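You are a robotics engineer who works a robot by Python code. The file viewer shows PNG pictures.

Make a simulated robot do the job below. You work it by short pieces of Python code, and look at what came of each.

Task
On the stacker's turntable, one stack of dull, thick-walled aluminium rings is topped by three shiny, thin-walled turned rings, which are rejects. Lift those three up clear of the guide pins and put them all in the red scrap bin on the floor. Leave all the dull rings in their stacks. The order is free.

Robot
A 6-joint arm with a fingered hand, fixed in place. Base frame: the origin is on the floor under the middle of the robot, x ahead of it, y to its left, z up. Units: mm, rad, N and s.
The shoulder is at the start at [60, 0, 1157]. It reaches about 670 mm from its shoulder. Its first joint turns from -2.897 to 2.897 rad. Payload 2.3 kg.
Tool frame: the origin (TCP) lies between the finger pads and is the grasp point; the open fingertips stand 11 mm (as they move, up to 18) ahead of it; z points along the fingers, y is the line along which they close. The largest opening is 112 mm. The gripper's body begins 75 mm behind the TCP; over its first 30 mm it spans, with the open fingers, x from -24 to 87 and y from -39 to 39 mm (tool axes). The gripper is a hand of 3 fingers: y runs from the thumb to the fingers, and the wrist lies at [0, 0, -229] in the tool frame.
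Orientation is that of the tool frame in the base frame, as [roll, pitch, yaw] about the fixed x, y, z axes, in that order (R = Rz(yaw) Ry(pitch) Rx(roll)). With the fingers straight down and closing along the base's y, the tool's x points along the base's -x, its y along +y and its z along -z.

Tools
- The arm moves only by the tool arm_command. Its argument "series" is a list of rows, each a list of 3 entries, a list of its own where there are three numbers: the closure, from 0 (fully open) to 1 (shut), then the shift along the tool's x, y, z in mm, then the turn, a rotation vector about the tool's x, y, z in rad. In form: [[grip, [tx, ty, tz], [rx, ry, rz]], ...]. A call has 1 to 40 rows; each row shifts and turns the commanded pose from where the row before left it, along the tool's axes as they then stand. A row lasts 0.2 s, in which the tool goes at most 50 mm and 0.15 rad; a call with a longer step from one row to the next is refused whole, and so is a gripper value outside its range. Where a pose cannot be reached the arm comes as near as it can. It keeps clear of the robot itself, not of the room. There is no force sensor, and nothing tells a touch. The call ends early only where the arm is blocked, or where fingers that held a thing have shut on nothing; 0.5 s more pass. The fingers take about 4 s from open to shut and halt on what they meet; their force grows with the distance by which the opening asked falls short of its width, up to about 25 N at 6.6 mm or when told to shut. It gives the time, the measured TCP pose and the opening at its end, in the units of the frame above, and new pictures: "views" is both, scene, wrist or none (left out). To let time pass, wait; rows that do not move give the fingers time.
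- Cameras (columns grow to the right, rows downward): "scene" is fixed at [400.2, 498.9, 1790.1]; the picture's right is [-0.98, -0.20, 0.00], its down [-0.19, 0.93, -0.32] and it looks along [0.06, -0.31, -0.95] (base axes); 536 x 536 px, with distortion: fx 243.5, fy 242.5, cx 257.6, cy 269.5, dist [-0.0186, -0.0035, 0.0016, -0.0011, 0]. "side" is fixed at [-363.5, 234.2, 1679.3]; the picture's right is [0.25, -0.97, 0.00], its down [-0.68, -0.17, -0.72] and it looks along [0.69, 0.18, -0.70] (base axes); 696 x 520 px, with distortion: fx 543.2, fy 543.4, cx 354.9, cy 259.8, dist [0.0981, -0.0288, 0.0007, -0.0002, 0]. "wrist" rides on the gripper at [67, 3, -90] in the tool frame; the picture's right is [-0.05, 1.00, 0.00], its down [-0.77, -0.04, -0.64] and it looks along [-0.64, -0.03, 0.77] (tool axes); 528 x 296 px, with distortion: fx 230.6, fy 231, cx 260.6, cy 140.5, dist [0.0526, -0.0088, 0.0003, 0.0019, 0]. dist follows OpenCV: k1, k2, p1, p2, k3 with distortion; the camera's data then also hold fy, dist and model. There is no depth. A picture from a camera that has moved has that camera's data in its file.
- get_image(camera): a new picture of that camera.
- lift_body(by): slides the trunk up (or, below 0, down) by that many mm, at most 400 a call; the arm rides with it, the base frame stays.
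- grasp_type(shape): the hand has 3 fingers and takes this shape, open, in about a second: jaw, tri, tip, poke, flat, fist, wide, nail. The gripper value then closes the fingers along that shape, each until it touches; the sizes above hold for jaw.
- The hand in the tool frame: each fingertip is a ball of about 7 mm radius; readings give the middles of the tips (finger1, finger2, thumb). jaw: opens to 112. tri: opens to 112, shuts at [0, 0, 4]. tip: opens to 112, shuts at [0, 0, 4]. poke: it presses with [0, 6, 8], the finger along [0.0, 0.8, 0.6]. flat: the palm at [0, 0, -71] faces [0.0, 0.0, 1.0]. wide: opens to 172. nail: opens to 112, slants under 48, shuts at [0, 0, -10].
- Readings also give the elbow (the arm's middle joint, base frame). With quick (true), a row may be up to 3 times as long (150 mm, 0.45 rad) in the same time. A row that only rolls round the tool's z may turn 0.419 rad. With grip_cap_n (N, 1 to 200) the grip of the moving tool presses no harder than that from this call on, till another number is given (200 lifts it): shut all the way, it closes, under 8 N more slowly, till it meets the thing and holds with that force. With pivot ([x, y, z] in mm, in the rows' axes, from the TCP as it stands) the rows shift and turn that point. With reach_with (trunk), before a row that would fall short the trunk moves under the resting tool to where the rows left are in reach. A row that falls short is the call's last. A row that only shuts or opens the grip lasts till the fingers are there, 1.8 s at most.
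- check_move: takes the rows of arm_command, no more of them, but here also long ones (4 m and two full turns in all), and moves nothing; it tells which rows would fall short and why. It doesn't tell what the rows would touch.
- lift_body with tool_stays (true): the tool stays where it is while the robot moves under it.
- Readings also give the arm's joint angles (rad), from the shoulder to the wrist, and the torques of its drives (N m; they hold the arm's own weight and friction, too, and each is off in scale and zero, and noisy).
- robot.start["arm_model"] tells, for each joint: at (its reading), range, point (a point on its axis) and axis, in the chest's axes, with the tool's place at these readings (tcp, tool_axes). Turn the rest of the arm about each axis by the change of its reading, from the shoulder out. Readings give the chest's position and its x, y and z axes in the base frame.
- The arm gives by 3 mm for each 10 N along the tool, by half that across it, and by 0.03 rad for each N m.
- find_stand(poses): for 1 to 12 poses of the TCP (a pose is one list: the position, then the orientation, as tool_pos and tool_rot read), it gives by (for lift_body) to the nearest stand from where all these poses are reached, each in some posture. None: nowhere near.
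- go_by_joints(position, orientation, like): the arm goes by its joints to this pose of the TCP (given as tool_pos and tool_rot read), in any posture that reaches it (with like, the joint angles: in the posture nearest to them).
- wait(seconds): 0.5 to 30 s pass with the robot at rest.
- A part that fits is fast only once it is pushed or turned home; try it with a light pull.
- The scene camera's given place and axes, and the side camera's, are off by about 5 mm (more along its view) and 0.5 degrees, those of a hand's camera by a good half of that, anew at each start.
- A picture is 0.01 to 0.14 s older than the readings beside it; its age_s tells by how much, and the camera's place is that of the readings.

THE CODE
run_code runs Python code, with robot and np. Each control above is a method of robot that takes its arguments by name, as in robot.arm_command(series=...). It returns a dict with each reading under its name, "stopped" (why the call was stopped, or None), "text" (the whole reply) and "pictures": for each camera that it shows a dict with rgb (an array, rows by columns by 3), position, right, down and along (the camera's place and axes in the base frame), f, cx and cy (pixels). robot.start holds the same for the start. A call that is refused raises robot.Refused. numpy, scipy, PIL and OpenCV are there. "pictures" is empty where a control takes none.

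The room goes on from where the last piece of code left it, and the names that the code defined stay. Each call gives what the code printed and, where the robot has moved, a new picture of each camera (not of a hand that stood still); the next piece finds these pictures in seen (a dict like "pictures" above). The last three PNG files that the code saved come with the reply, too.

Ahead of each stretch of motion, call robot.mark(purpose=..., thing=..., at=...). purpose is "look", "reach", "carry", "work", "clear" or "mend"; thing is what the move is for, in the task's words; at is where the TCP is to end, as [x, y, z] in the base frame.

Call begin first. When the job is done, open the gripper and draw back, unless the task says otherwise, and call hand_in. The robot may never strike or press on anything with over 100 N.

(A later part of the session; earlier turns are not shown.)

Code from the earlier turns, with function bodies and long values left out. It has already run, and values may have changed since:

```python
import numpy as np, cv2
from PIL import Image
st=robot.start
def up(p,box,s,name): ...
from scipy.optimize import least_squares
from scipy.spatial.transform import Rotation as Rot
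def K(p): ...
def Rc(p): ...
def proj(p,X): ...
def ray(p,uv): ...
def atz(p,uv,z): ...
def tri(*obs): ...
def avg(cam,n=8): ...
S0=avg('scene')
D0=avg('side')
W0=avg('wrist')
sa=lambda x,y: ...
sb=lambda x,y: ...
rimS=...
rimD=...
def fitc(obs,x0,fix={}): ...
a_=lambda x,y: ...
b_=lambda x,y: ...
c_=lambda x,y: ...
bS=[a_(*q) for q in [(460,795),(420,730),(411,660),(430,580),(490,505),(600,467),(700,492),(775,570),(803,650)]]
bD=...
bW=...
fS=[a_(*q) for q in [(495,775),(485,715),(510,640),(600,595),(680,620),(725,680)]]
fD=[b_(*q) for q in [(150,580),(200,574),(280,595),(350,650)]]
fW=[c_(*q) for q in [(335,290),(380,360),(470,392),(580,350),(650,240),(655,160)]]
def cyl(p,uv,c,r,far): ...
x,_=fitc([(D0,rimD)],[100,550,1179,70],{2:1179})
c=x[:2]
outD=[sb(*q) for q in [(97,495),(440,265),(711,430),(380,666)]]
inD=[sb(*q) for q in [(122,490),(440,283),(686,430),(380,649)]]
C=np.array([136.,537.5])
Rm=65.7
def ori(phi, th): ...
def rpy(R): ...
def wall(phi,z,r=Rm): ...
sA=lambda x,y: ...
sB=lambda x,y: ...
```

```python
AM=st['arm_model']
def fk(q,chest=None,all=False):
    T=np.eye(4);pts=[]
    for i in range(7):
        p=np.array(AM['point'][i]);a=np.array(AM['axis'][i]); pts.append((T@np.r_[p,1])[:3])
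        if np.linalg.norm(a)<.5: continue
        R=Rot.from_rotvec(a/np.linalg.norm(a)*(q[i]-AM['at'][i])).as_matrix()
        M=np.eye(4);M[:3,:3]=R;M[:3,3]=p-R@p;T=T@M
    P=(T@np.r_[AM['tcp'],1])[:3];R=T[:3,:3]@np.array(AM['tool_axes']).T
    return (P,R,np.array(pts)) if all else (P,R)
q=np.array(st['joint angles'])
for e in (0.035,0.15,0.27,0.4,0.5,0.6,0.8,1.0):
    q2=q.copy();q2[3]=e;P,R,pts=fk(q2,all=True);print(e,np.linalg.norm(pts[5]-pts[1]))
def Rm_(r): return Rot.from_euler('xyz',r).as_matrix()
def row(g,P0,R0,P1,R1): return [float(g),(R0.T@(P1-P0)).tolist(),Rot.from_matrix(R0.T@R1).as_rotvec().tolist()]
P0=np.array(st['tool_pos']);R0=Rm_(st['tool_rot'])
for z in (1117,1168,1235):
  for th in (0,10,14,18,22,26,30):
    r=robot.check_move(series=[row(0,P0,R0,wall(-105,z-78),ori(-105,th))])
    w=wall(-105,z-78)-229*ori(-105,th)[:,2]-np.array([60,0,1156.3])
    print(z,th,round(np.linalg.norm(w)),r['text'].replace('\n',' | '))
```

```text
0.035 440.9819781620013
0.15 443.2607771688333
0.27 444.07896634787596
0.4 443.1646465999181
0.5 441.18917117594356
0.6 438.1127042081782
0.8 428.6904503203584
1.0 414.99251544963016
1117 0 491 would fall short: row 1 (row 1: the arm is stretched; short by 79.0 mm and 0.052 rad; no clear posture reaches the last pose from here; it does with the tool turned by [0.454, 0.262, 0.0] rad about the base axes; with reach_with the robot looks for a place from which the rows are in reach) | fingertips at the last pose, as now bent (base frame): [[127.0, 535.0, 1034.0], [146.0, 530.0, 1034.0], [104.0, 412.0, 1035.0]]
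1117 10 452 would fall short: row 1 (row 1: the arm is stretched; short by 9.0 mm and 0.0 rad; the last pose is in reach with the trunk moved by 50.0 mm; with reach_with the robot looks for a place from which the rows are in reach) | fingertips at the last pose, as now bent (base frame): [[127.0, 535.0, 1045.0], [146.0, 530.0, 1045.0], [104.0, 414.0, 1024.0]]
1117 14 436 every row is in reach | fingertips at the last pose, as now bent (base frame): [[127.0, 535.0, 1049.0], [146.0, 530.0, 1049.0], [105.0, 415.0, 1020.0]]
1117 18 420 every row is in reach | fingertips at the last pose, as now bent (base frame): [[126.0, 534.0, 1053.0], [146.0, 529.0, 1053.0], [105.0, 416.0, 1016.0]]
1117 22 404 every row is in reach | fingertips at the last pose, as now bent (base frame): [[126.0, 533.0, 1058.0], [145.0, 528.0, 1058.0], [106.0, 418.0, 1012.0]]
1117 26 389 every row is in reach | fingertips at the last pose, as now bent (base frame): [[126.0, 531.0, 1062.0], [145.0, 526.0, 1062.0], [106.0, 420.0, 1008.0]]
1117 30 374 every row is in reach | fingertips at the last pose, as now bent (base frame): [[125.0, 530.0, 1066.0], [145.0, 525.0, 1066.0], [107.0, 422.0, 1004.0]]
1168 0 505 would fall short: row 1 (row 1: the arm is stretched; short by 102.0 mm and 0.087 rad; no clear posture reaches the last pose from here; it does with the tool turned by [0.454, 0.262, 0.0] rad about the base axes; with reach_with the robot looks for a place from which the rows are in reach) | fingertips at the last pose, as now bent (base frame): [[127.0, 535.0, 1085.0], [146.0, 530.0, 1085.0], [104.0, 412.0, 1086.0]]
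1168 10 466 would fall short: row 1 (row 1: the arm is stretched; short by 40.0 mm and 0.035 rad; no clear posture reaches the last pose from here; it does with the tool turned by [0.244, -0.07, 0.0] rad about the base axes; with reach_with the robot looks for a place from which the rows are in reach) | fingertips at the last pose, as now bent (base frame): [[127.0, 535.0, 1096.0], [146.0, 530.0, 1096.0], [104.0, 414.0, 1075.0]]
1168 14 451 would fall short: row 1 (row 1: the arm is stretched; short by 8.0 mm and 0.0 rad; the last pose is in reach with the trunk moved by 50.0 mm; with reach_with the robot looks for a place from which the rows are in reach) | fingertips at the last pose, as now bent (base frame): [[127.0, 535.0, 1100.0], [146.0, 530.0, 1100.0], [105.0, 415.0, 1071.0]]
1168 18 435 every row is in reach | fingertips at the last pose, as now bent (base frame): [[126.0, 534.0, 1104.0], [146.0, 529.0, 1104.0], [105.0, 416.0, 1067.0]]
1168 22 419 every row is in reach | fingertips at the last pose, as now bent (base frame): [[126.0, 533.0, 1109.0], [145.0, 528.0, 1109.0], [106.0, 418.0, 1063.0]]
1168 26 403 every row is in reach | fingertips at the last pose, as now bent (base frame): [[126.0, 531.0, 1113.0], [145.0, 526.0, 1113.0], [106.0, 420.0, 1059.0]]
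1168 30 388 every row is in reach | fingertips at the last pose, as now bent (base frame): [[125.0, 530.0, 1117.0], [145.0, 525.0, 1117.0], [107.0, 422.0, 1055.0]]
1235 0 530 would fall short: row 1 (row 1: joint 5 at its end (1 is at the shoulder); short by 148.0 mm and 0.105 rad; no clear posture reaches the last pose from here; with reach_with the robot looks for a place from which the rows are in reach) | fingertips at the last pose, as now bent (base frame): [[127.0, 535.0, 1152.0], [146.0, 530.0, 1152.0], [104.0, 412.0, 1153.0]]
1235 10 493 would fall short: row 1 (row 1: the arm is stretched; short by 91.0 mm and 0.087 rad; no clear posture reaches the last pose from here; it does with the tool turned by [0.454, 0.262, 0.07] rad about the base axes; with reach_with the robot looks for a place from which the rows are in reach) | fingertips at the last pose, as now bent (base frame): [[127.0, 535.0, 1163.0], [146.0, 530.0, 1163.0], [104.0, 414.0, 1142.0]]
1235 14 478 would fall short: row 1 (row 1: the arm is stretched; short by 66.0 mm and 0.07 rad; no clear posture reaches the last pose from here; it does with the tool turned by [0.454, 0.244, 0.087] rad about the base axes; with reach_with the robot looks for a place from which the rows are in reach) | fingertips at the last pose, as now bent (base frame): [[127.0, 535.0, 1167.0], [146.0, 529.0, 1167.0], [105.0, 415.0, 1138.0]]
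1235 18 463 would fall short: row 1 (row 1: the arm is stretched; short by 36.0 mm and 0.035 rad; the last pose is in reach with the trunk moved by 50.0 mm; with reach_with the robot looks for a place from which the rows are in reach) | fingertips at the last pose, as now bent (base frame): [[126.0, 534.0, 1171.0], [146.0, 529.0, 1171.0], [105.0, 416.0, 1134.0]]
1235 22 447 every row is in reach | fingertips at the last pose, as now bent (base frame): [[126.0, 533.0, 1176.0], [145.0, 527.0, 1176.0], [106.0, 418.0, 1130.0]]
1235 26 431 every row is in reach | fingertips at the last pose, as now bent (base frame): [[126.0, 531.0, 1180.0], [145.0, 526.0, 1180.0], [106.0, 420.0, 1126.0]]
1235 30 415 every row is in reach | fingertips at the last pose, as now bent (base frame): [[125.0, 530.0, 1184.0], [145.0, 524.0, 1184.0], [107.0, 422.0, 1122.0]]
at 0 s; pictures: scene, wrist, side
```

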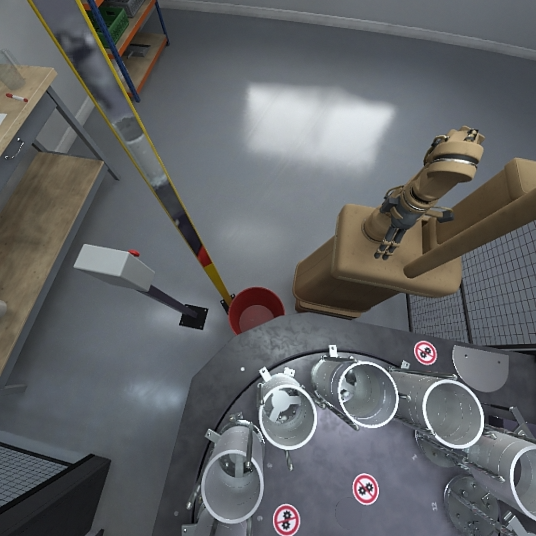

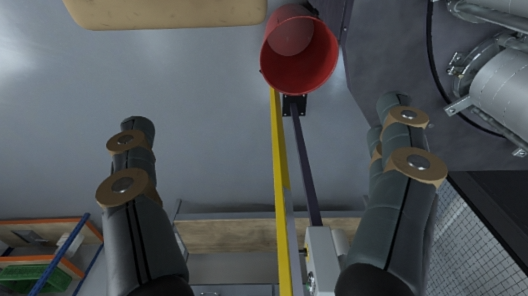

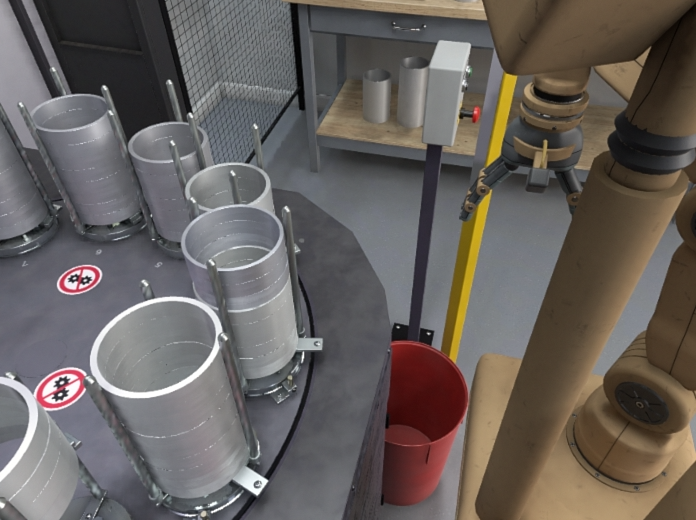

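```python
from scipy.spatial.transform import Slerp
from scipy.interpolate import PchipInterpolator
cur=st
def pose(r=None):
    r=r or cur; return np.array(r['tool_pos'],float),Rm_(r['tool_rot'])
def show(r):
    for k in ('stopped','clock','tool_pos','tool_rot','grip_width','fingertips','joint angles','joint torques','trunk travel left (down, up)','chest position'): print(k,r.get(k))
def plan(wps,n,start=None,ease=True):
    P0,R0=start or pose()
    Ps=np.array([P0]+[w[0] for w in wps],float);Rs=Rot.from_matrix([R0]+[w[1] for w in wps])
    d=np.maximum(np.linalg.norm(np.diff(Ps,axis=0),axis=1),200*(Rs[:-1].inv()*Rs[1:]).magnitude())
    d=d*np.array([w[2] if len(w)>2 else 1 for w in wps])
    s=np.r_[0,np.cumsum(d)];s/=s[-1]
    t=np.linspace(0,1,n+1)
    if ease:
        tt=np.linspace(0,1,401);v=np.minimum(1,np.minimum(tt,1-tt)/.25+.15);u=np.r_[0,np.cumsum((v[1:]+v[:-1])/2)];t=np.interp(t,tt,u/u[-1])
    return PchipInterpolator(s,Ps)(t),Slerp(s,Rs)(np.clip(t,0,1)).as_matrix()
def rows(pl,g):
    P,R=pl;g=np.broadcast_to(g,len(P)-1)
    return [row(g[i],P[i],R[i],P[i+1],R[i+1]) for i in range(len(P)-1)]
def info(pl,zs):
    P,R=pl;rw=rows(pl,0)
    print('max step',round(max(np.linalg.norm(r[1]) for r in rw),1),round(max(np.linalg.norm(r[2]) for r in rw),3),'wrist dist',np.round(np.linalg.norm(P-229*R[:,:,2]-[60,0,zs],axis=1)))
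PHI=-108
pre=wall(PHI,1218,Rm+6)
robot.mark(purpose='reach',thing='top shiny ring',at=wall(PHI,1169).tolist())
cur=robot.lift_body(by=78,tool_stays=True);show(cur)
pl=plan([(pre,ori(PHI,24))],13);info(pl,cur['chest position'][2])
rw=rows(pl,0.70)
c=robot.check_move(series=rw);print(c['text'])
if 'every row' in c['text']:
    cur=robot.arm_command(series=rw);show(cur)
```

```text
stopped None
clock 1.8
tool_pos [161.7, 173.2, 1272.5]
tool_rot [3.141, 0.001, 3.14]
grip_width 112.0
fingertips [[9.4, 62.0, 5.0], [-10.2, 63.1, 4.8], [-0.3, -62.5, 4.4]]
joint angles [-1.031, -0.175, 0.0, 1.717, -0.634, 1.95, -1.173]
joint torques [0.08, -2.37, 0.01, -2.78, -0.06, 0.05, -0.04]
trunk travel left (down, up) [-590.0, 0.0]
chest position [-0.9, 1.7, 1235.2]
max step 28.6 0.049 wrist dist [333. 335. 337. 342. 348. 355. 363. 371. 381. 392. 403. 415. 423. 427.]
every row is in reach
fingertips at the last pose, as now bent (base frame): [[123.0, 528.0, 1240.0], [142.0, 522.0, 1240.0], [97.0, 416.0, 1190.0]]
stopped None
clock 4.8
tool_pos [113.1, 469.6, 1219.5]
tool_rot [2.726, -0.002, 2.83]
grip_width 34.1
fingertips [[10.0, 22.4, 3.8], [-10.3, 22.3, 4.3], [0.3, -24.8, 2.9]]
joint angles [-1.501, 0.688, 0.0, 0.848, -0.504, 1.419, -0.147]
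joint torques [0.27, -6.59, -0.08, -2.79, 0.01, -0.3, 0.0]
trunk travel left (down, up) [-590.0, 0.0]
chest position [-0.6, 2.4, 1234.8]
at 5 s; pictures: scene, wrist, side
```

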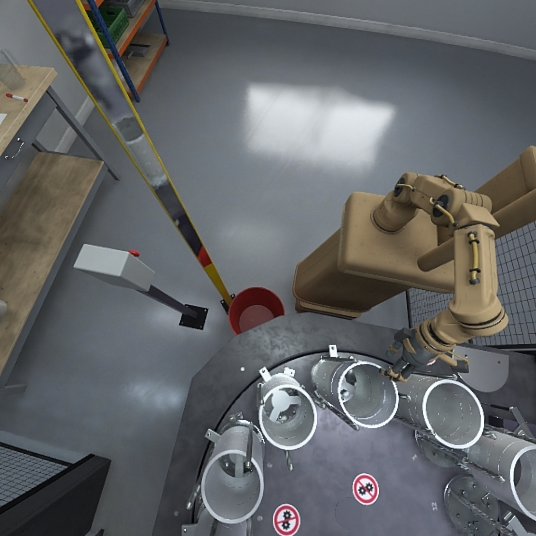

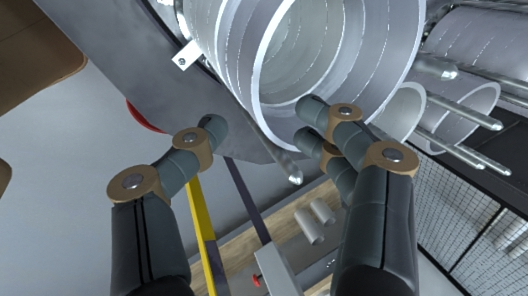

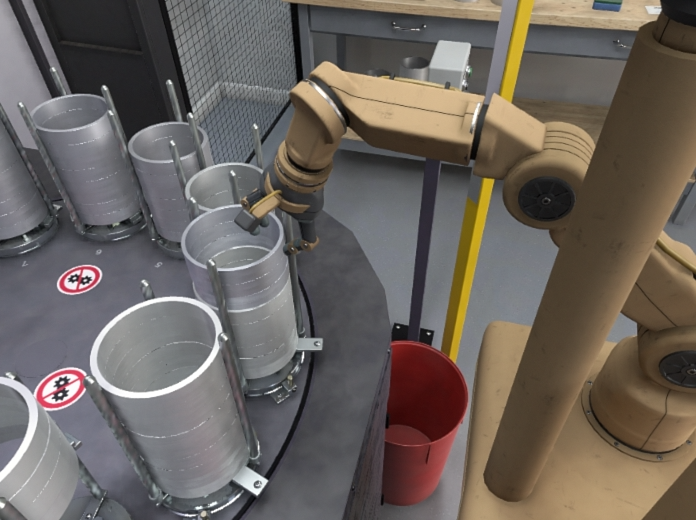

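```python
W1=avg('wrist',4);D1=avg('side',4);S1=avg('scene',4)
def circ(c,z,r,n=120):
    a=np.linspace(0,2*np.pi,n);return np.c_[c[0]+r*np.cos(a),c[1]+r*np.sin(a),np.full(n,z)]
def over(p,box,s,sets,name):
    im=Image.fromarray(p['rgb']).crop(box);im=np.array(im.resize((im.width*s,im.height*s),Image.LANCZOS))
    for X,col in sets:
        X=np.atleast_2d(X); X=X[(X-p['position'])@p['along']>10]
        for u in proj(p,X):
            if np.abs(u).max()<2000: cv2.circle(im,(int((u[0]+.5-box[0])*s),int((u[1]+.5-box[1])*s)),2,col,-1)
    Image.fromarray(im).save(name)
pins=np.array([[179.8,474,1206.7],[166.4,607.5,1205.7],[58.8,528.3,1205.3]])
P,R=pose();tips=P+np.array(cur['fingertips'])@R.T
over(W1,(160,0,500,220),4,[(circ(C,1179,Rm),(255,0,0)),(pins,(0,255,0)),(tips,(255,255,0))],'a.png')
over(D1,(170,130,350,310),6,[(circ(C,1179,Rm),(255,0,0)),(pins,(0,255,0)),(tips,(255,255,0))],'b.png')
over(S1,(330,300,480,440),7,[(circ(C,1179,Rm),(255,0,0)),(pins,(0,255,0)),(tips,(255,255,0))],'c.png')
```

```text
at 5 s; pictures: a.png, b.png, c.png
```

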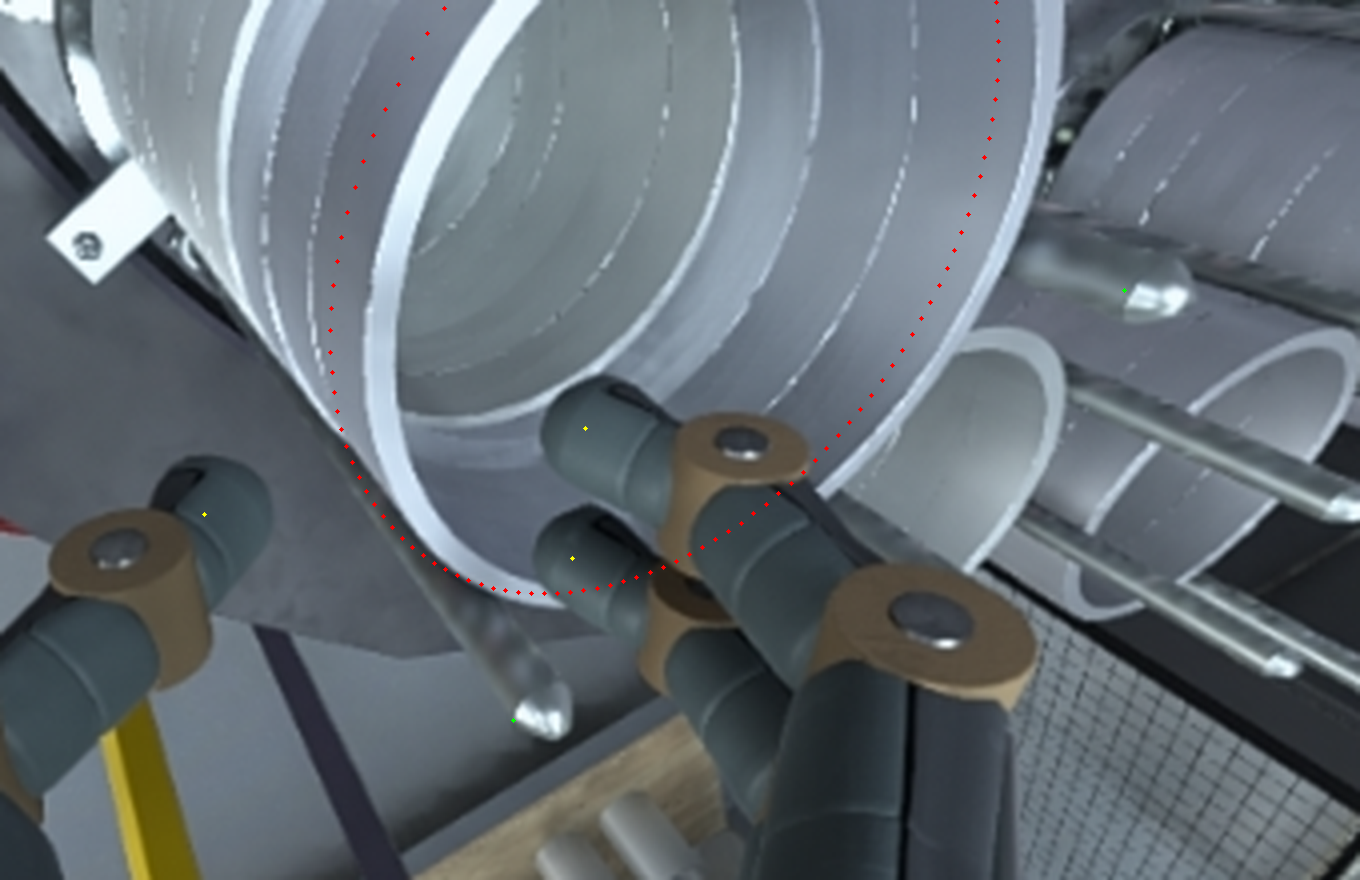

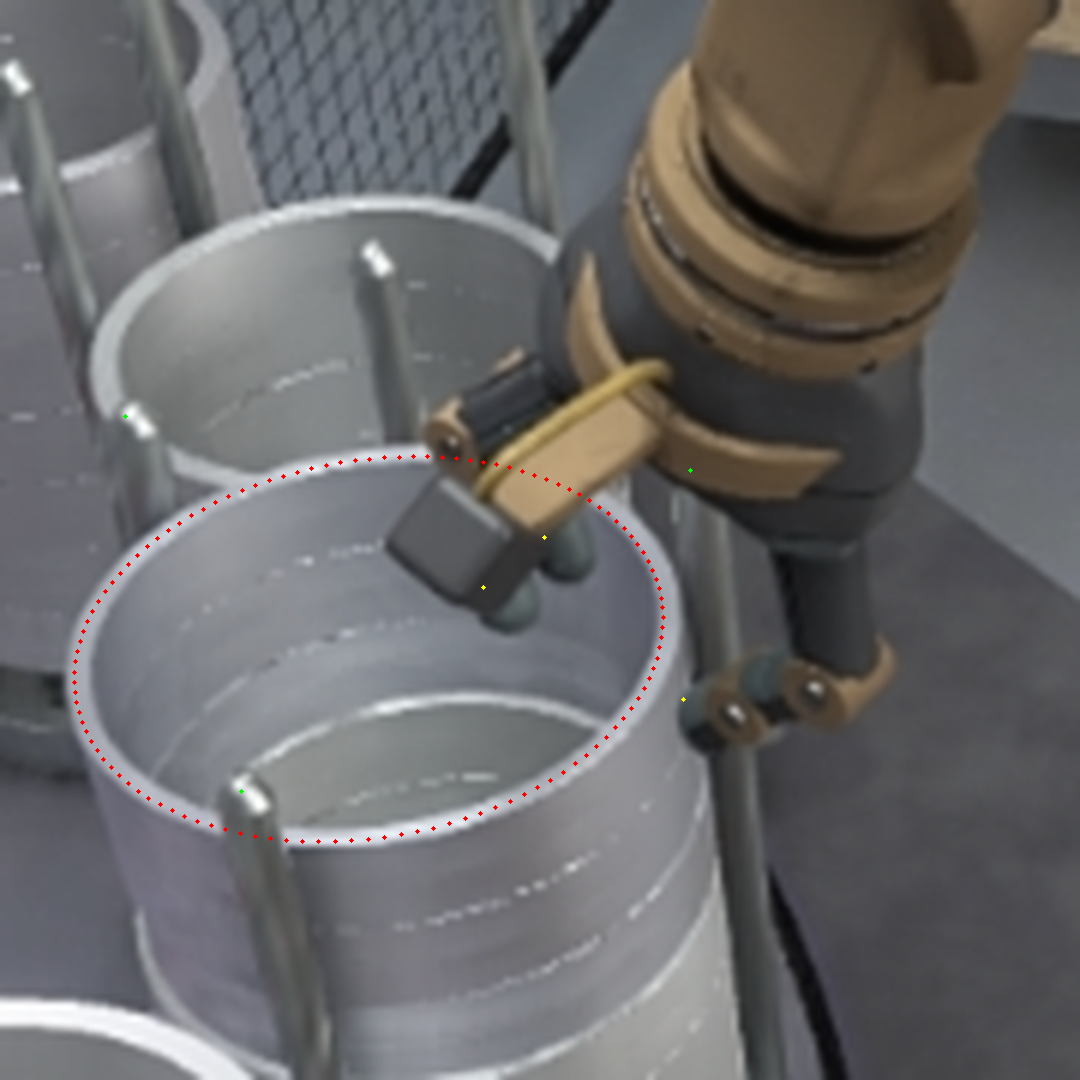

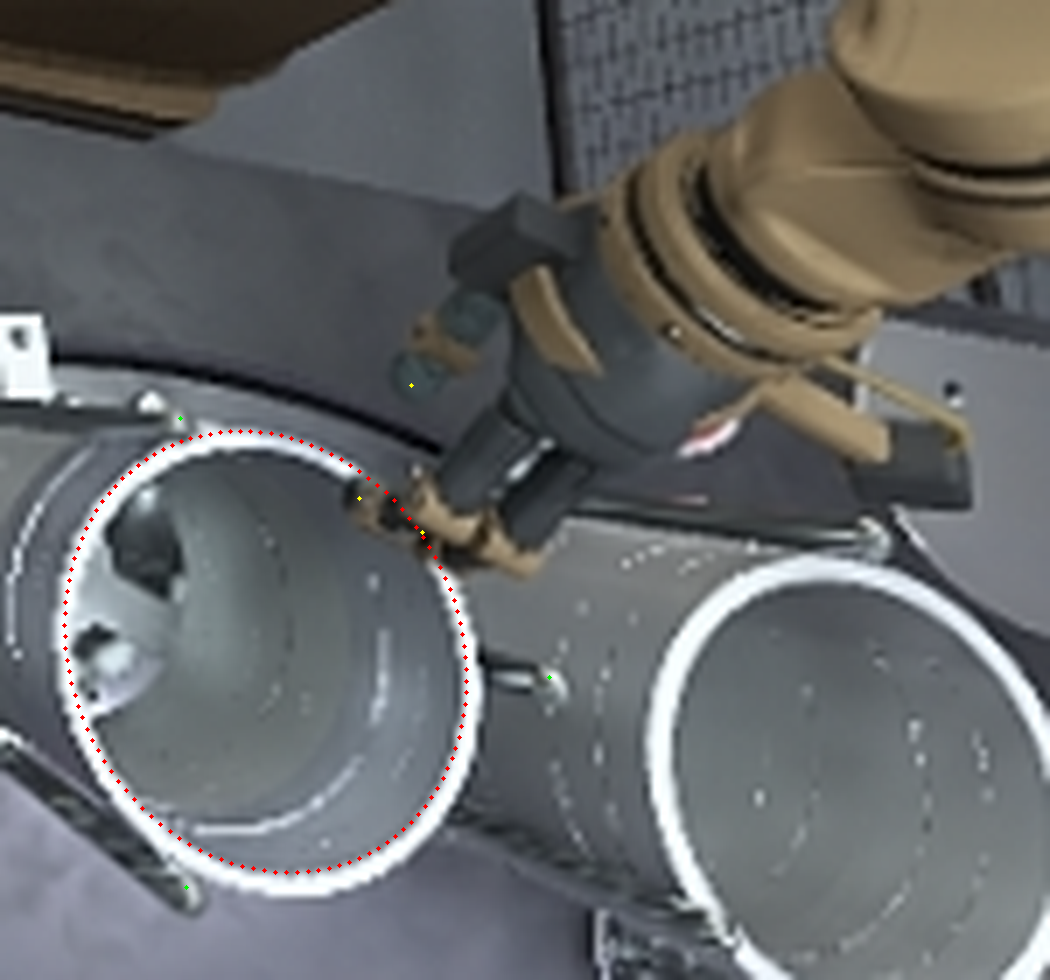

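```python
w_=lambda x,y:np.array([160+x/4-.5,y/4-.5]); d_=lambda x,y:np.array([170+x/6-.5,130+y/6-.5]); s_=lambda x,y:np.array([330+x/7-.5,300+y/7-.5])
rimW=[w_(*q) for q in [(518,3),(455,85),(410,185),(386,280),(380,370),(393,460),(430,535),(480,578),(530,594),(840,482),(900,412),(960,332),(1015,220),(1043,110),(1050,20)]]
def adj(p,x):
    q=dict(p);R=Rc(p);q['position']=p['position']+x[:3]@R
    R2=Rot.from_rotvec(x[3:]).as_matrix()@R;q['right'],q['down'],q['along']=R2;return q
ptsobs=[[('S',sa(560,255)),('D',sb(728,290)),('W',w_(543,718))],[('S',sa(570,930)),('D',sb(165,238)),('W',w_(1165,293))],[('S',sa(1088,625)),('D',sb(278,612))],
[('S',sa(328,133)),('D',sb(912,1102)),('W',w_(87,245))],[('S',sA(743,796)),('D',sB(186,1046))],[('S',sA(426,921)),('D',sB(239,719))],[('S',sA(250,316)),('D',sb(819,484)),('W0',np.array([862/2-.5,252/2-.5]))]]
def res(x):
    cs={'S':adj(S0,x[:6]),'D':adj(D0,x[6:12]),'W':adj(W1,x[12:18]),'W0':adj(W0,x[12:18])}
    r=list(x[:6]/[4,4,7,.007,.007,.007])+list(x[6:12]/[4,4,7,.007,.007,.007])+list(x[12:18]/[2.5,2.5,4,.005,.005,.005])
    for k,i,uv,sg in [('W',0,w_(596,430),1),('W',1,w_(582,555),1),('W',2,w_(218,508),1),('D',0,d_(509,603),.7),('D',1,d_(566,553),.7),('D',2,d_(709,720),.7),('S',2,s_(411,376),.6),('S',1,s_(360,497),.8)]:
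        r+=list((proj(cs[k],tips[i])[0]-uv)/sg)
    c=x[18:22]
    for k,pts,sg in [('S',rimS,1.5),('D',rimD,.7),('W',rimW,.7)]:
        for uv in pts: r.append((np.hypot(*(atz(cs[k],uv,c[2])[:2]-c[:2]))-c[3])/sg)
    for j,ob in enumerate(ptsobs):
        for k,uv in ob: r+=list((proj(cs[k],x[22+3*j:25+3*j])[0]-uv)/(1.2 if k[0]=='W' else .6))
    return r
base={'S':S0,'D':D0,'W':W1,'W0':W0}
x0=np.r_[np.zeros(18),C,1179,Rm,np.concatenate([tri(*[(base[k],uv) for k,uv in ob])[0] for ob in ptsobs])]
so=least_squares(res,x0,x_scale='jac');X=so.x
np.set_printoptions(suppress=True,precision=3)
print(X[:18].reshape(3,6),X[18:22],X[22:].reshape(-1,3),np.std(so.fun),np.abs(so.fun).max(),sep='\n')
AS,AD,AW=X[:6],X[6:12],X[12:18]
Sa,Da,Wa=adj(S0,AS),adj(D0,AD),adj(W1,AW)
print('bin',fitc([(Sa,bS),(Da,bD),(adj(W0,AW),bW)],[450,250,400,150]),fitc([(Sa,fS),(Da,fD),(adj(W0,AW),fW)],[450,250,0,120]))
c=X[18:20]
for q in [(440,363),(440,440),(470,515)]: print('in',cyl(Da,sb(*q),c,X[21]-2.9,True))
for q in [(914,105),(815,130),(740,90)]: print('inW',cyl(Wa,w_(*q),c,X[21]-2.9,True))
for q in [(985,645),(770,672),(450,815),(290,970)]: print('table',atz(Sa,a_(*q),X[-1]))
for q in [(900,295),(865,500),(900,560),(1100,620)]: print('pedestal z=250/300',atz(Sa,a_(*q),200),atz(Sa,a_(*q),300))
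```

```text
[[ 0.523  1.566 -3.175 -0.004  0.001 -0.004]
 [-3.061 -1.771 -1.899 -0.003  0.002 -0.002]
 [-1.252  0.475 -0.732 -0.001  0.001  0.005]]
[ 137.682  541.767 1183.372   65.744]
[[ 180.462  477.41  1209.717]
 [ 167.09   610.613 1209.272]
 [  59.823  531.88  1208.554]
 [ 159.907  441.709  943.46 ]
 [   5.274  825.593  902.816]
 [ 226.572  945.905  902.751]
 [ 442.763  566.464  900.766]]
0.561148562853304
1.8542140869966868
bin (array([448.56 , 307.776, 418.021, 156.863]), np.float64(2.0098478414390155)) (array([450.003, 308.887,   0.776, 129.309]), np.float64(2.1897519754873263))
in [ 196.646  563.507 1157.737]
in [ 195.22   567.04  1132.751]
in [ 196.588  563.664 1106.445]
inW [ 140.211  604.56  1158.298]
inW [ 150.423  603.306 1132.591]
inW [ 146.792  603.947 1106.495]
table [239.826 328.553 900.766]
table [347.604 364.414 900.766]
table [494.056 467.29  900.766]
table [554.44  555.141 900.766]
pedestal z=250/300 [ 243.183 -137.82   200.   ] [252.979 -97.694 300.   ]
pedestal z=250/300 [245.612  77.279 200.   ] [255.255 103.899 300.   ]
pedestal z=250/300 [204.193 128.598 200.   ] [216.437 151.995 300.   ]
pedestal z=250/300 [ 11.701 148.409 200.   ] [ 36.031 170.563 300.   ]
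at 5 s; pictures: none, as the robot has not moved
```

```python
C=X[18:20].copy();TOPS=[1183.4,1158.0,1132.6];pins=X[22:31].reshape(3,3)
def gp(k,th,dep=14.5):
    R=ori(PHI,th);return wall(PHI,TOPS[k]-dep,Rm-.4)-R@np.array([0,-.8,3.5]),R
G=gp(0,21);print(G[0])
robot.mark(purpose='reach',thing='top shiny ring',at=G[0].tolist())
pl=plan([G],6);info(pl,1235)
Z=[0,0,0]
cur=robot.arm_command(series=rows(pl,0.70)+[[1,Z,Z],[1,Z,Z]]);show(cur)
```

```text
[ 117.346  479.18  1172.454]
max step 9.8 0.01 wrist dist [429. 429. 429. 429. 429. 430. 430.]
stopped None
clock 9.2
tool_pos [118.9, 477.9, 1172.2]
tool_rot [2.772, -0.002, 2.824]
grip_width 3.3
fingertips [[9.9, 5.8, 3.8], [-10.2, 7.4, 4.3], [0.6, -8.1, 1.9]]
joint angles [-1.482, 0.799, 0.0, 0.846, -0.464, 1.337, -0.124]
joint torques [0.34, -8.33, -0.06, -3.09, -0.11, -0.25, -0.01]
trunk travel left (down, up) [-590.0, 0.0]
chest position [-0.6, 2.6, 1234.8]
at 9 s; pictures: scene, wrist, side
```

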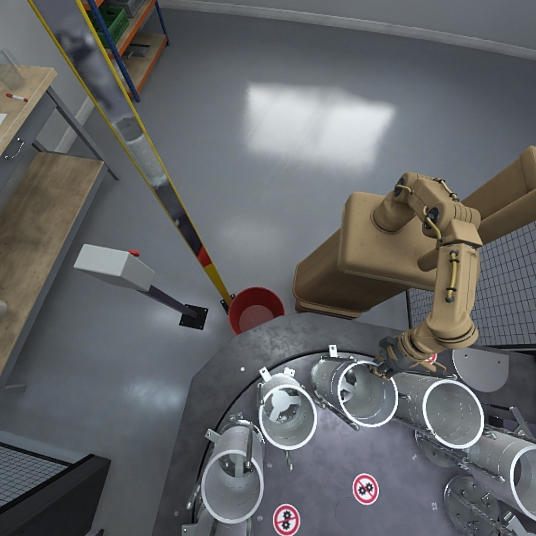

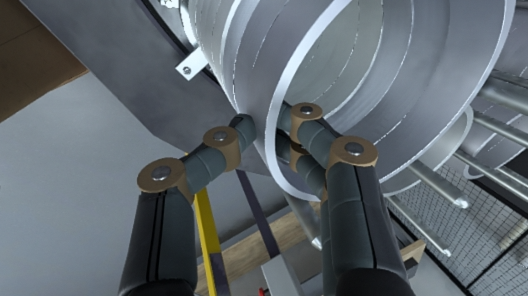

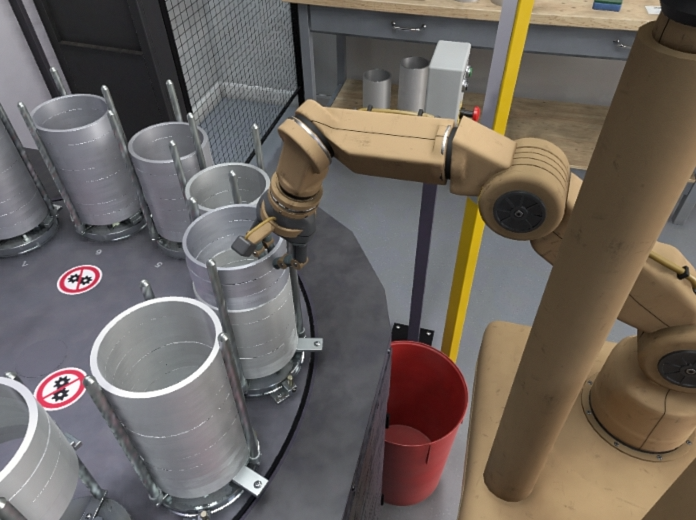

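```python
Wg=adj(avg('wrist',3),AW)
over(Wg,(170,0,520,230),4,[(circ(C,TOPS[0],Rm),(255,0,0)),(circ(C,TOPS[1],Rm+2.9),(0,255,0))],'a.png')
```

```text
at 9 s; pictures: a.png
```

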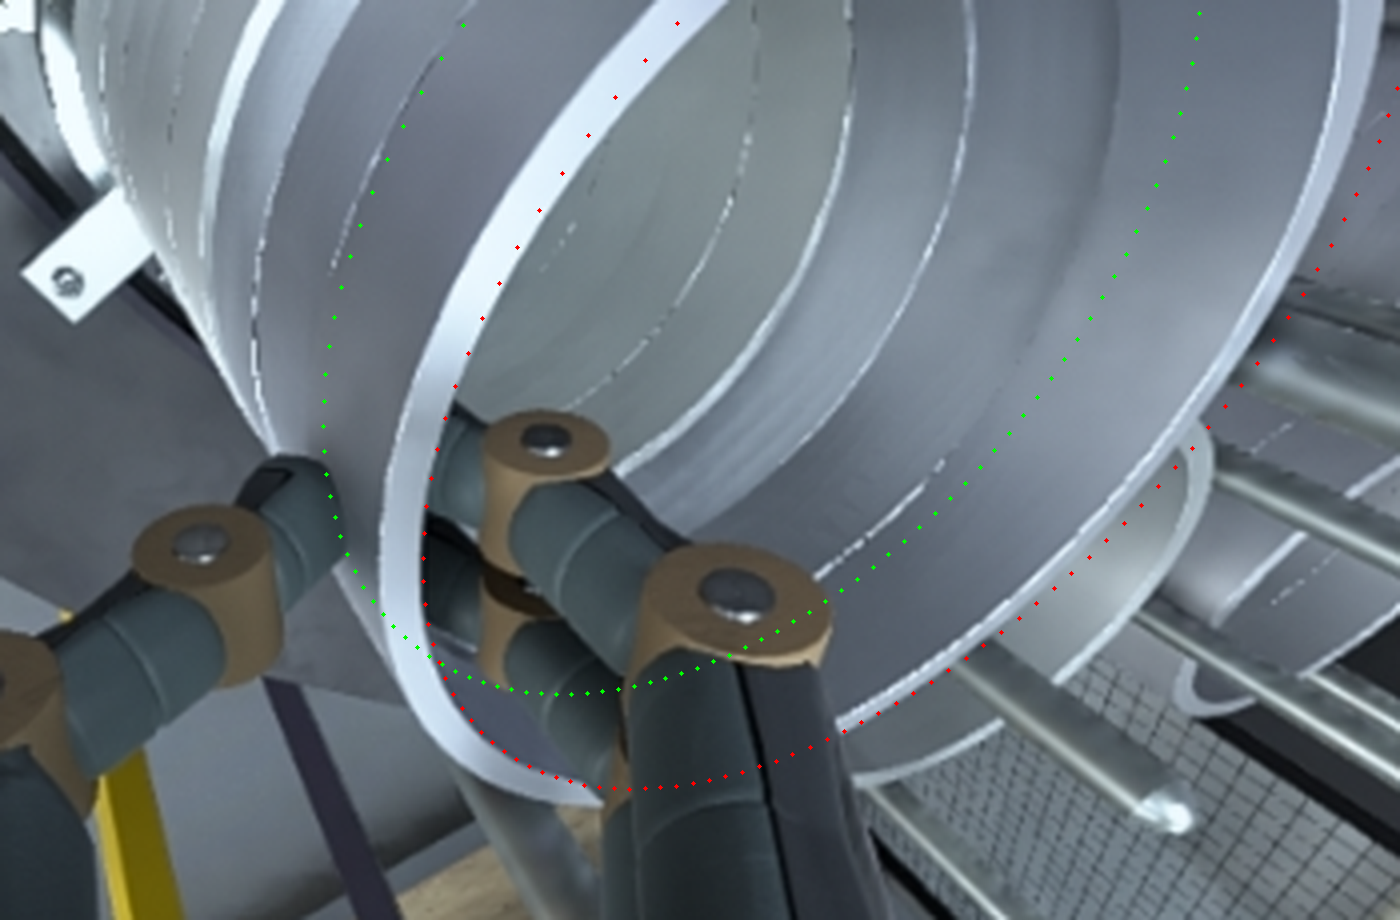

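```python
def upp(th=27,z=1238):
    R=ori(PHI,th);return wall(PHI,z,Rm-1.5)-R@np.array([0,-.8,3.5]),R
U=upp()
G1=gp(0,21.5,dep=6)
robot.mark(purpose='carry',thing='top shiny ring',at=U[0].tolist())
pl=plan([G1,U],9);info(pl,1235)
cur=robot.arm_command(series=rows(pl,1));show(cur);print(U[0])
```

```text
max step 9.5 0.015 wrist dist [428. 429. 431. 431. 432. 433. 434. 435. 436. 436.]
stopped None
clock 11.3
tool_pos [116.7, 480.8, 1243.8]
tool_rot [2.672, 0.002, 2.827]
grip_width 3.2
fingertips [[9.9, 5.8, 3.8], [-10.3, 7.0, 4.1], [0.6, -8.1, 1.9]]
joint angles [-1.503, 0.728, 0.0, 0.686, -0.557, 1.508, -0.185]
joint torques [-0.42, -7.37, -0.06, -3.41, -0.17, -0.44, -0.01]
trunk travel left (down, up) [-590.0, 0.0]
chest position [-0.7, 2.6, 1234.8]
[ 117.572  479.876 1241.482]
at 11 s; pictures: scene, wrist, side
```

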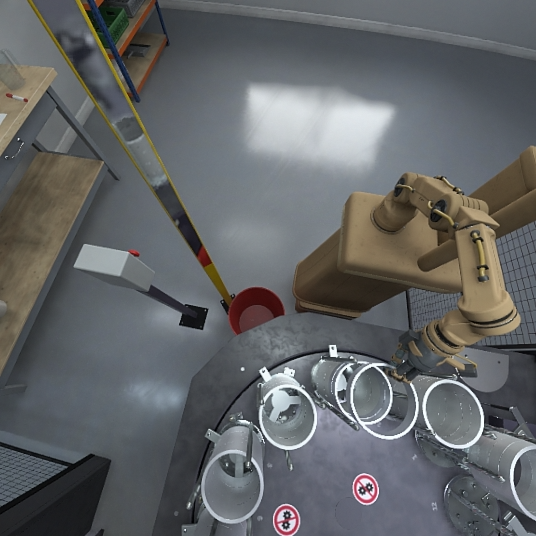

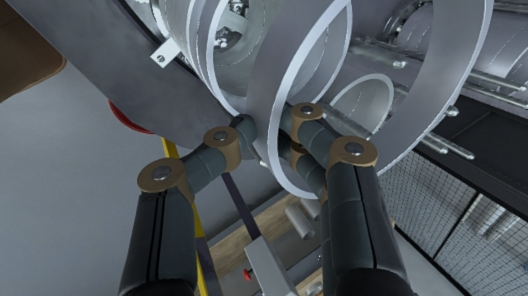

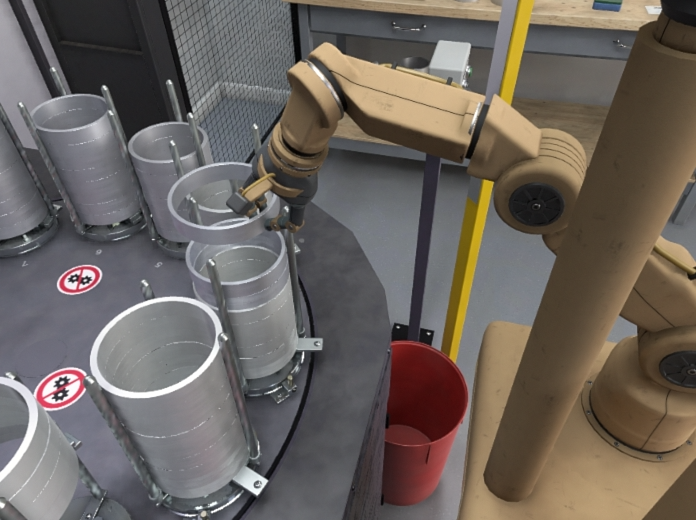

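```python
from matplotlib.path import Path
```

```text
Traceback (most recent call last):
  File "code13", line 2, in <module>
    from matplotlib.path import Path
ModuleNotFoundError: No module named 'matplotlib'
at 11 s; pictures: none, as the robot has not moved
```

```python
Pg,Rg=np.array([118.9,477.9,1172.2]),Rm_([2.772,-0.002,2.824])
ringT=(np.vstack([circ(C+[0,-2],z,69,40) for z in (1183.4,1158)])-Pg)@Rg
handT=np.array([[x,y,z] for x in (-45,0,45,87) for y in ((-45,0,45) if x<80 else (-15,18)) for z in (-75,-110)]+[[x,y,z] for x in (-20,20) for y,z in ((-32,8),(32,8),(-55,-35),(55,-35))]+[[x,y,-229] for x in(-65,65) for y in (-65,65)],float)
edge=np.array([[-300,315],[110,315],[240,328],[348,364],[494,467],[554,555],[640,700]],float)
allpins=np.vstack([pins[:,:2],[[-43,469],[6,591],[242,583],[374,600]]])
def clear(Xs):
    dp=np.hypot(np.maximum(np.linalg.norm(Xs[:,None,:2]-allpins,axis=2)-6,0),np.maximum(Xs[:,2:3]-1212,0)).min()
    e=np.diff(edge,axis=0);n=np.c_[e[:,1],-e[:,0]]/np.linalg.norm(e,axis=1)[:,None]
    dh=((Xs[:,None,:2]-edge[:-1])*n).sum(2).max(1)
    dt=np.hypot(np.maximum(dh,0),np.maximum(Xs[:,2]-905,0)).min()
    return round(dp),round(dt)
def audit(pl,ring=True):
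    print([clear(P+(np.vstack([ringT,handT]) if ring else handT)@R.T) for P,R in zip(*pl)])
def pol(b,r,z,th,yawb=None): return np.array([60+r*np.cos(np.radians(b)),2+r*np.sin(np.radians(b)),z]),ori((b if yawb is None else yawb)-180,th)
B=pol(35,440,865,10)
way=[pol(68,430,1245,22,61),pol(48,410,1185,16,46),pol(36,430,1020,12),B]
pl=plan(way,20);info(pl,1235);audit(pl)
print(robot.check_move(series=rows(pl,1))['text'])
Xs=B[0]+np.vstack([ringT,handT])@B[1].T-[0,0,590]
ins=Xs[Xs[:,2]<430];print(B[0],'bin wall clearance',(129+28*ins[:,2]/418-np.linalg.norm(ins[:,:2]-[449,308],axis=1)).min(),'lowest',Xs[:,2].min())
P,R=pose()
over(adj(seen['side'],AD),(140,120,350,330),5,[(P+ringT@R.T,(255,0,0)),(circ(C,TOPS[1],Rm),(0,255,0))],'a.png')
over(adj(seen['wrist'],AW),(170,0,520,230),4,[(P+ringT@R.T,(255,0,0)),(circ(C,TOPS[1],Rm),(0,255,0))],'b.png')
```

```text
max step 41.9 0.069 wrist dist [438. 436. 431. 425. 418. 413. 408. 400. 393. 388. 385. 380. 377. 378.
 383. 389. 398. 408. 416. 423. 427.]
[(21, 317), (19, 318), (22, 318), (33, 319), (35, 320), (20, 320), (34, 318), (73, 306), (113, 285), (142, 261), (157, 237), (177, 207), (198, 173), (213, 139), (221, 108), (224, 81), (227, 62), (229, 60), (230, 61), (230, 61), (230, 58)]
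every row is in reach
fingertips at the last pose, as now bent (base frame): [[422.0, 268.0, 860.0], [434.0, 252.0, 859.0], [416.0, 251.0, 859.0]]
[420.427 254.374 865.   ] bin wall clearance 15.996507399822207 lowest 235.16762120086776
at 11 s; pictures: scene, wrist, side, a.png, b.png
```

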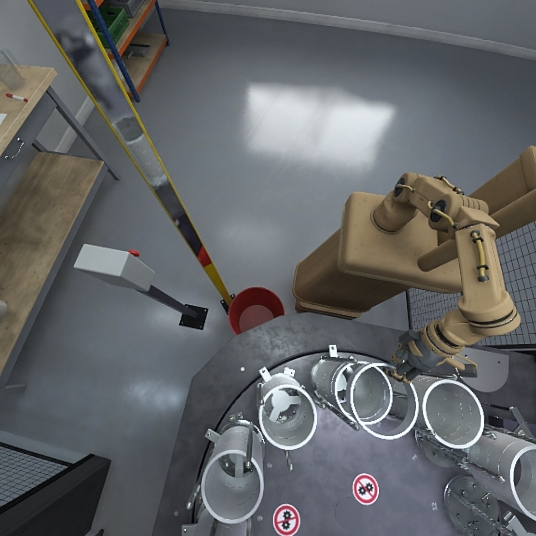

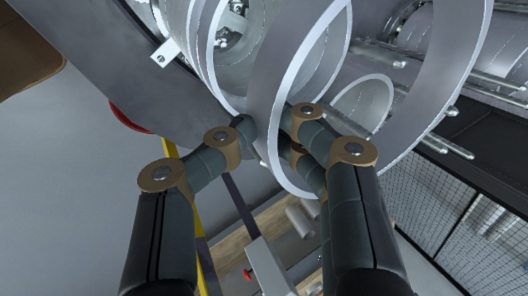

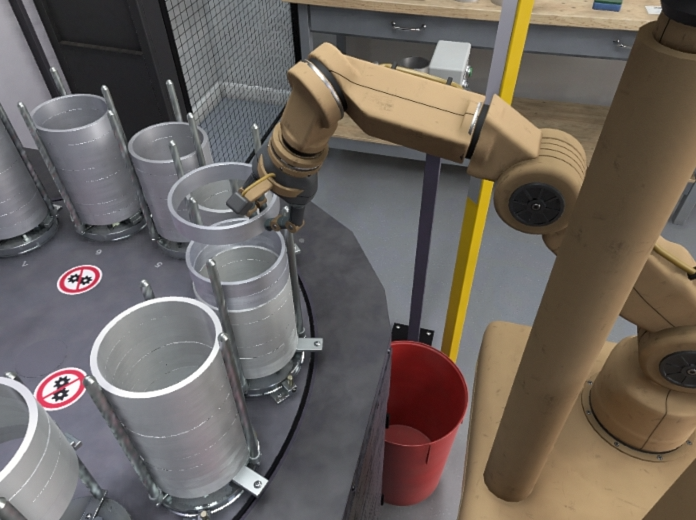

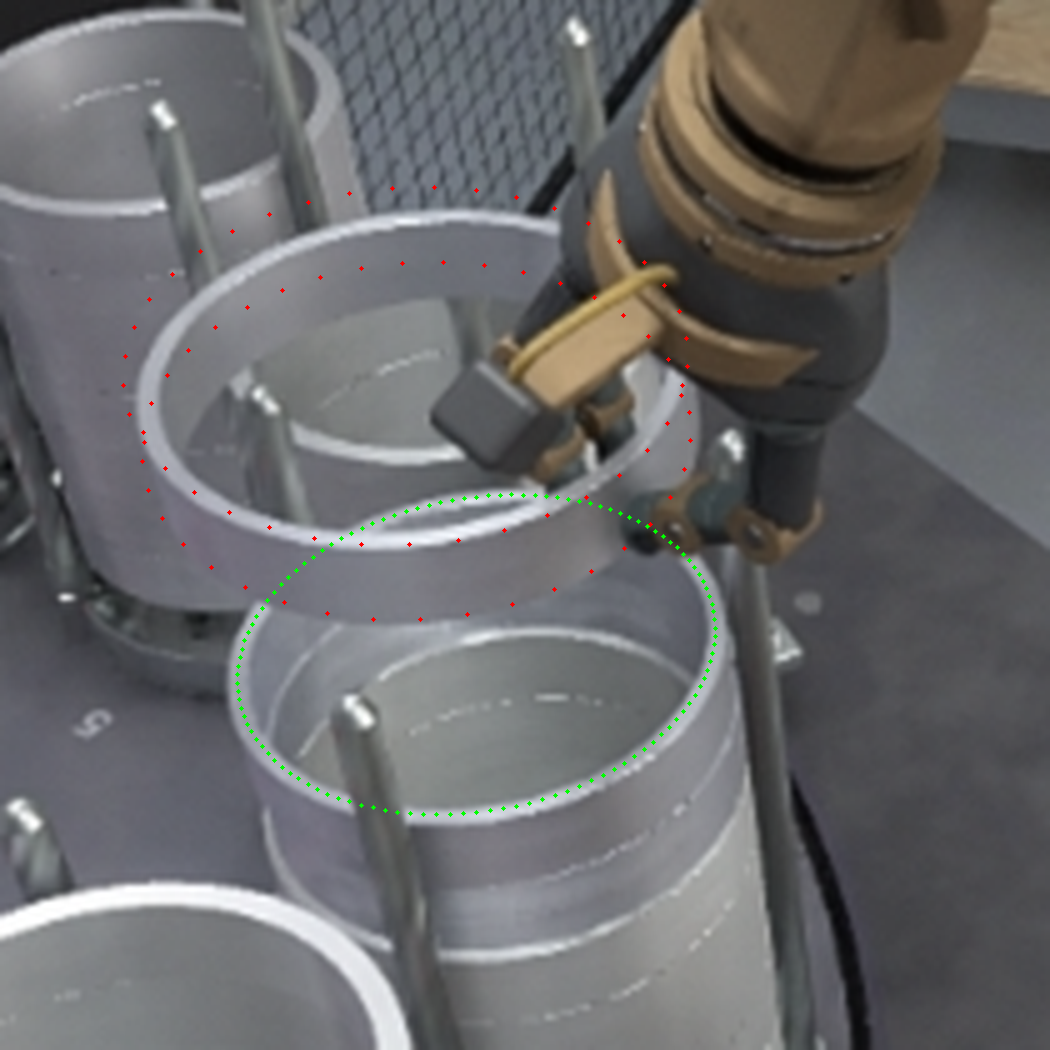

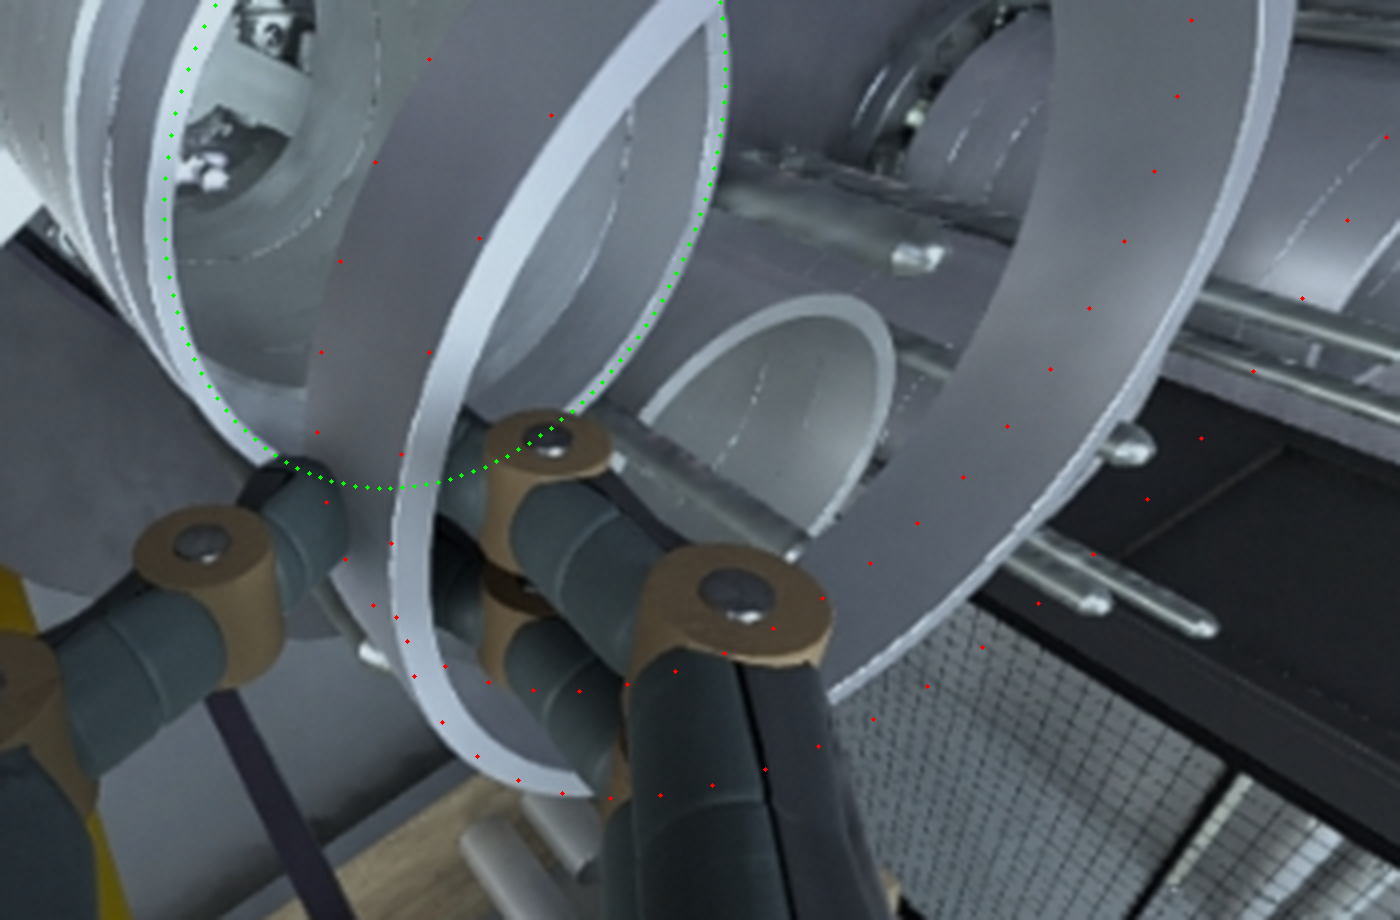

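```python
ringT=(ringT-[0,0,3])@Rot.from_rotvec([np.radians(6),0,0]).as_matrix().T+[0,0,3]
print((P+ringT@R.T)[:,2].min())
B=pol(36.3,444,868,10)
way=[pol(70,425,1268,27,62),pol(49,405,1215,21,47),pol(37,432,1030,14),B]
pl=plan(way,22);info(pl,1235);audit(pl)
Xs=B[0]+np.vstack([ringT,handT])@B[1].T-[0,0,590]
ins=Xs[Xs[:,2]<430];print(B[0],'bin wall clearance',(129+28*ins[:,2]/418-np.linalg.norm(ins[:,:2]-[449,308],axis=1)).min(),'lowest',Xs[:,2].min())
c=robot.check_move(series=rows(pl,1))['text'];print(c)
robot.mark(purpose='carry',thing='top shiny ring to the red scrap bin',at=(B[0]-[0,0,590]).tolist())
if 'every row' in c:
    cur=robot.arm_command(series=rows(pl,1));show(cur)
```

```text
1228.9897651819895
max step 40.1 0.063 wrist dist [438. 436. 431. 424. 415. 405. 398. 391. 384. 379. 378. 375. 371. 370.
 371. 375. 381. 389. 400. 410. 419. 425. 429.]
[(17, 317), (21, 321), (28, 326), (41, 332), (48, 338), (45, 341), (40, 340), (56, 332), (90, 317), (125, 298), (153, 278), (165, 252), (177, 221), (193, 186), (205, 151), (213, 118), (216, 88), (218, 63), (220, 50), (221, 50), (221, 50), (221, 50), (221, 50)]
[417.832 264.854 868.   ] bin wall clearance 24.838823633593762 lowest 225.01234362467028
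every row is in reach
fingertips at the last pose, as now bent (base frame): [[419.0, 278.0, 863.0], [432.0, 262.0, 862.0], [413.0, 261.0, 862.0]]
stopped None
clock 16.7
tool_pos [422.1, 266.2, 867.0]
tool_rot [2.966, -0.001, 2.205]
grip_width 2.7
fingertips [[9.9, 5.8, 3.8], [-10.3, 5.4, 4.3], [-0.2, -8.8, 1.8]]
joint angles [-0.63, 1.546, 0.0, 0.756, -0.192, 0.77, -0.209]
joint torques [-0.08, -8.38, -0.02, -2.74, 0.04, -0.22, 0.02]
trunk travel left (down, up) [-590.0, 0.0]
chest position [0.7, 2.7, 1234.6]
at 17 s; pictures: scene, wrist, side
```

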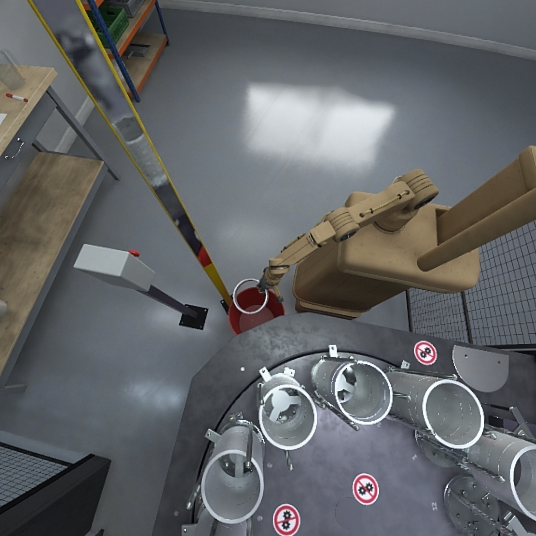

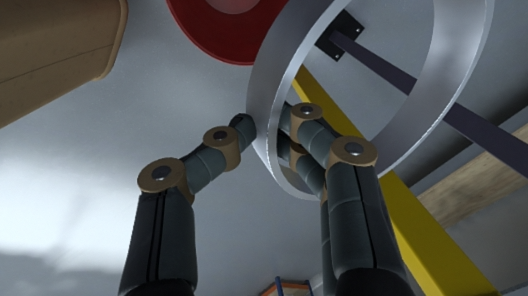

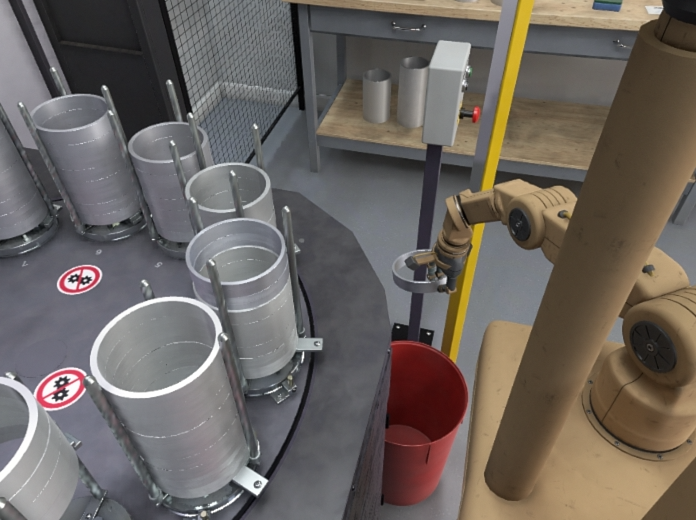

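```python
cur=robot.lift_body(by=-380);show(cur)
P,R=pose()
Wb=adj(avg('wrist',1),AW);Db=adj(avg('side',1),AD);Sb=adj(avg('scene',1),AS)
bn=circ([449,308],418,157)
over(Wb,(0,0,528,296),2,[(bn,(0,255,0))],'a.png')
over(Db,(350,280,560,520),4,[(bn,(0,255,0)),(P+ringT@R.T,(255,255,0))],'b.png')
over(Sb,(200,230,340,350),7,[(bn,(0,255,0)),(P+ringT@R.T,(255,255,0))],'c.png')
```

```text
stopped None
clock 22.4
tool_pos [420.2, 267.6, 486.5]
tool_rot [2.966, -0.001, 2.205]
grip_width 3.4
fingertips [[9.9, 5.8, 3.8], [-10.3, 5.4, 4.3], [0.2, -9.1, 3.0]]
joint angles [-0.632, 1.56, 0.0, 0.733, -0.195, 0.78, -0.209]
joint torques [0.3, -8.17, -0.08, -2.79, 0.05, -0.29, -0.03]
trunk travel left (down, up) [-210.0, 380.0]
chest position [-0.1, 1.8, 857.0]
at 22 s; pictures: scene, wrist, side, a.png, b.png, c.png
```

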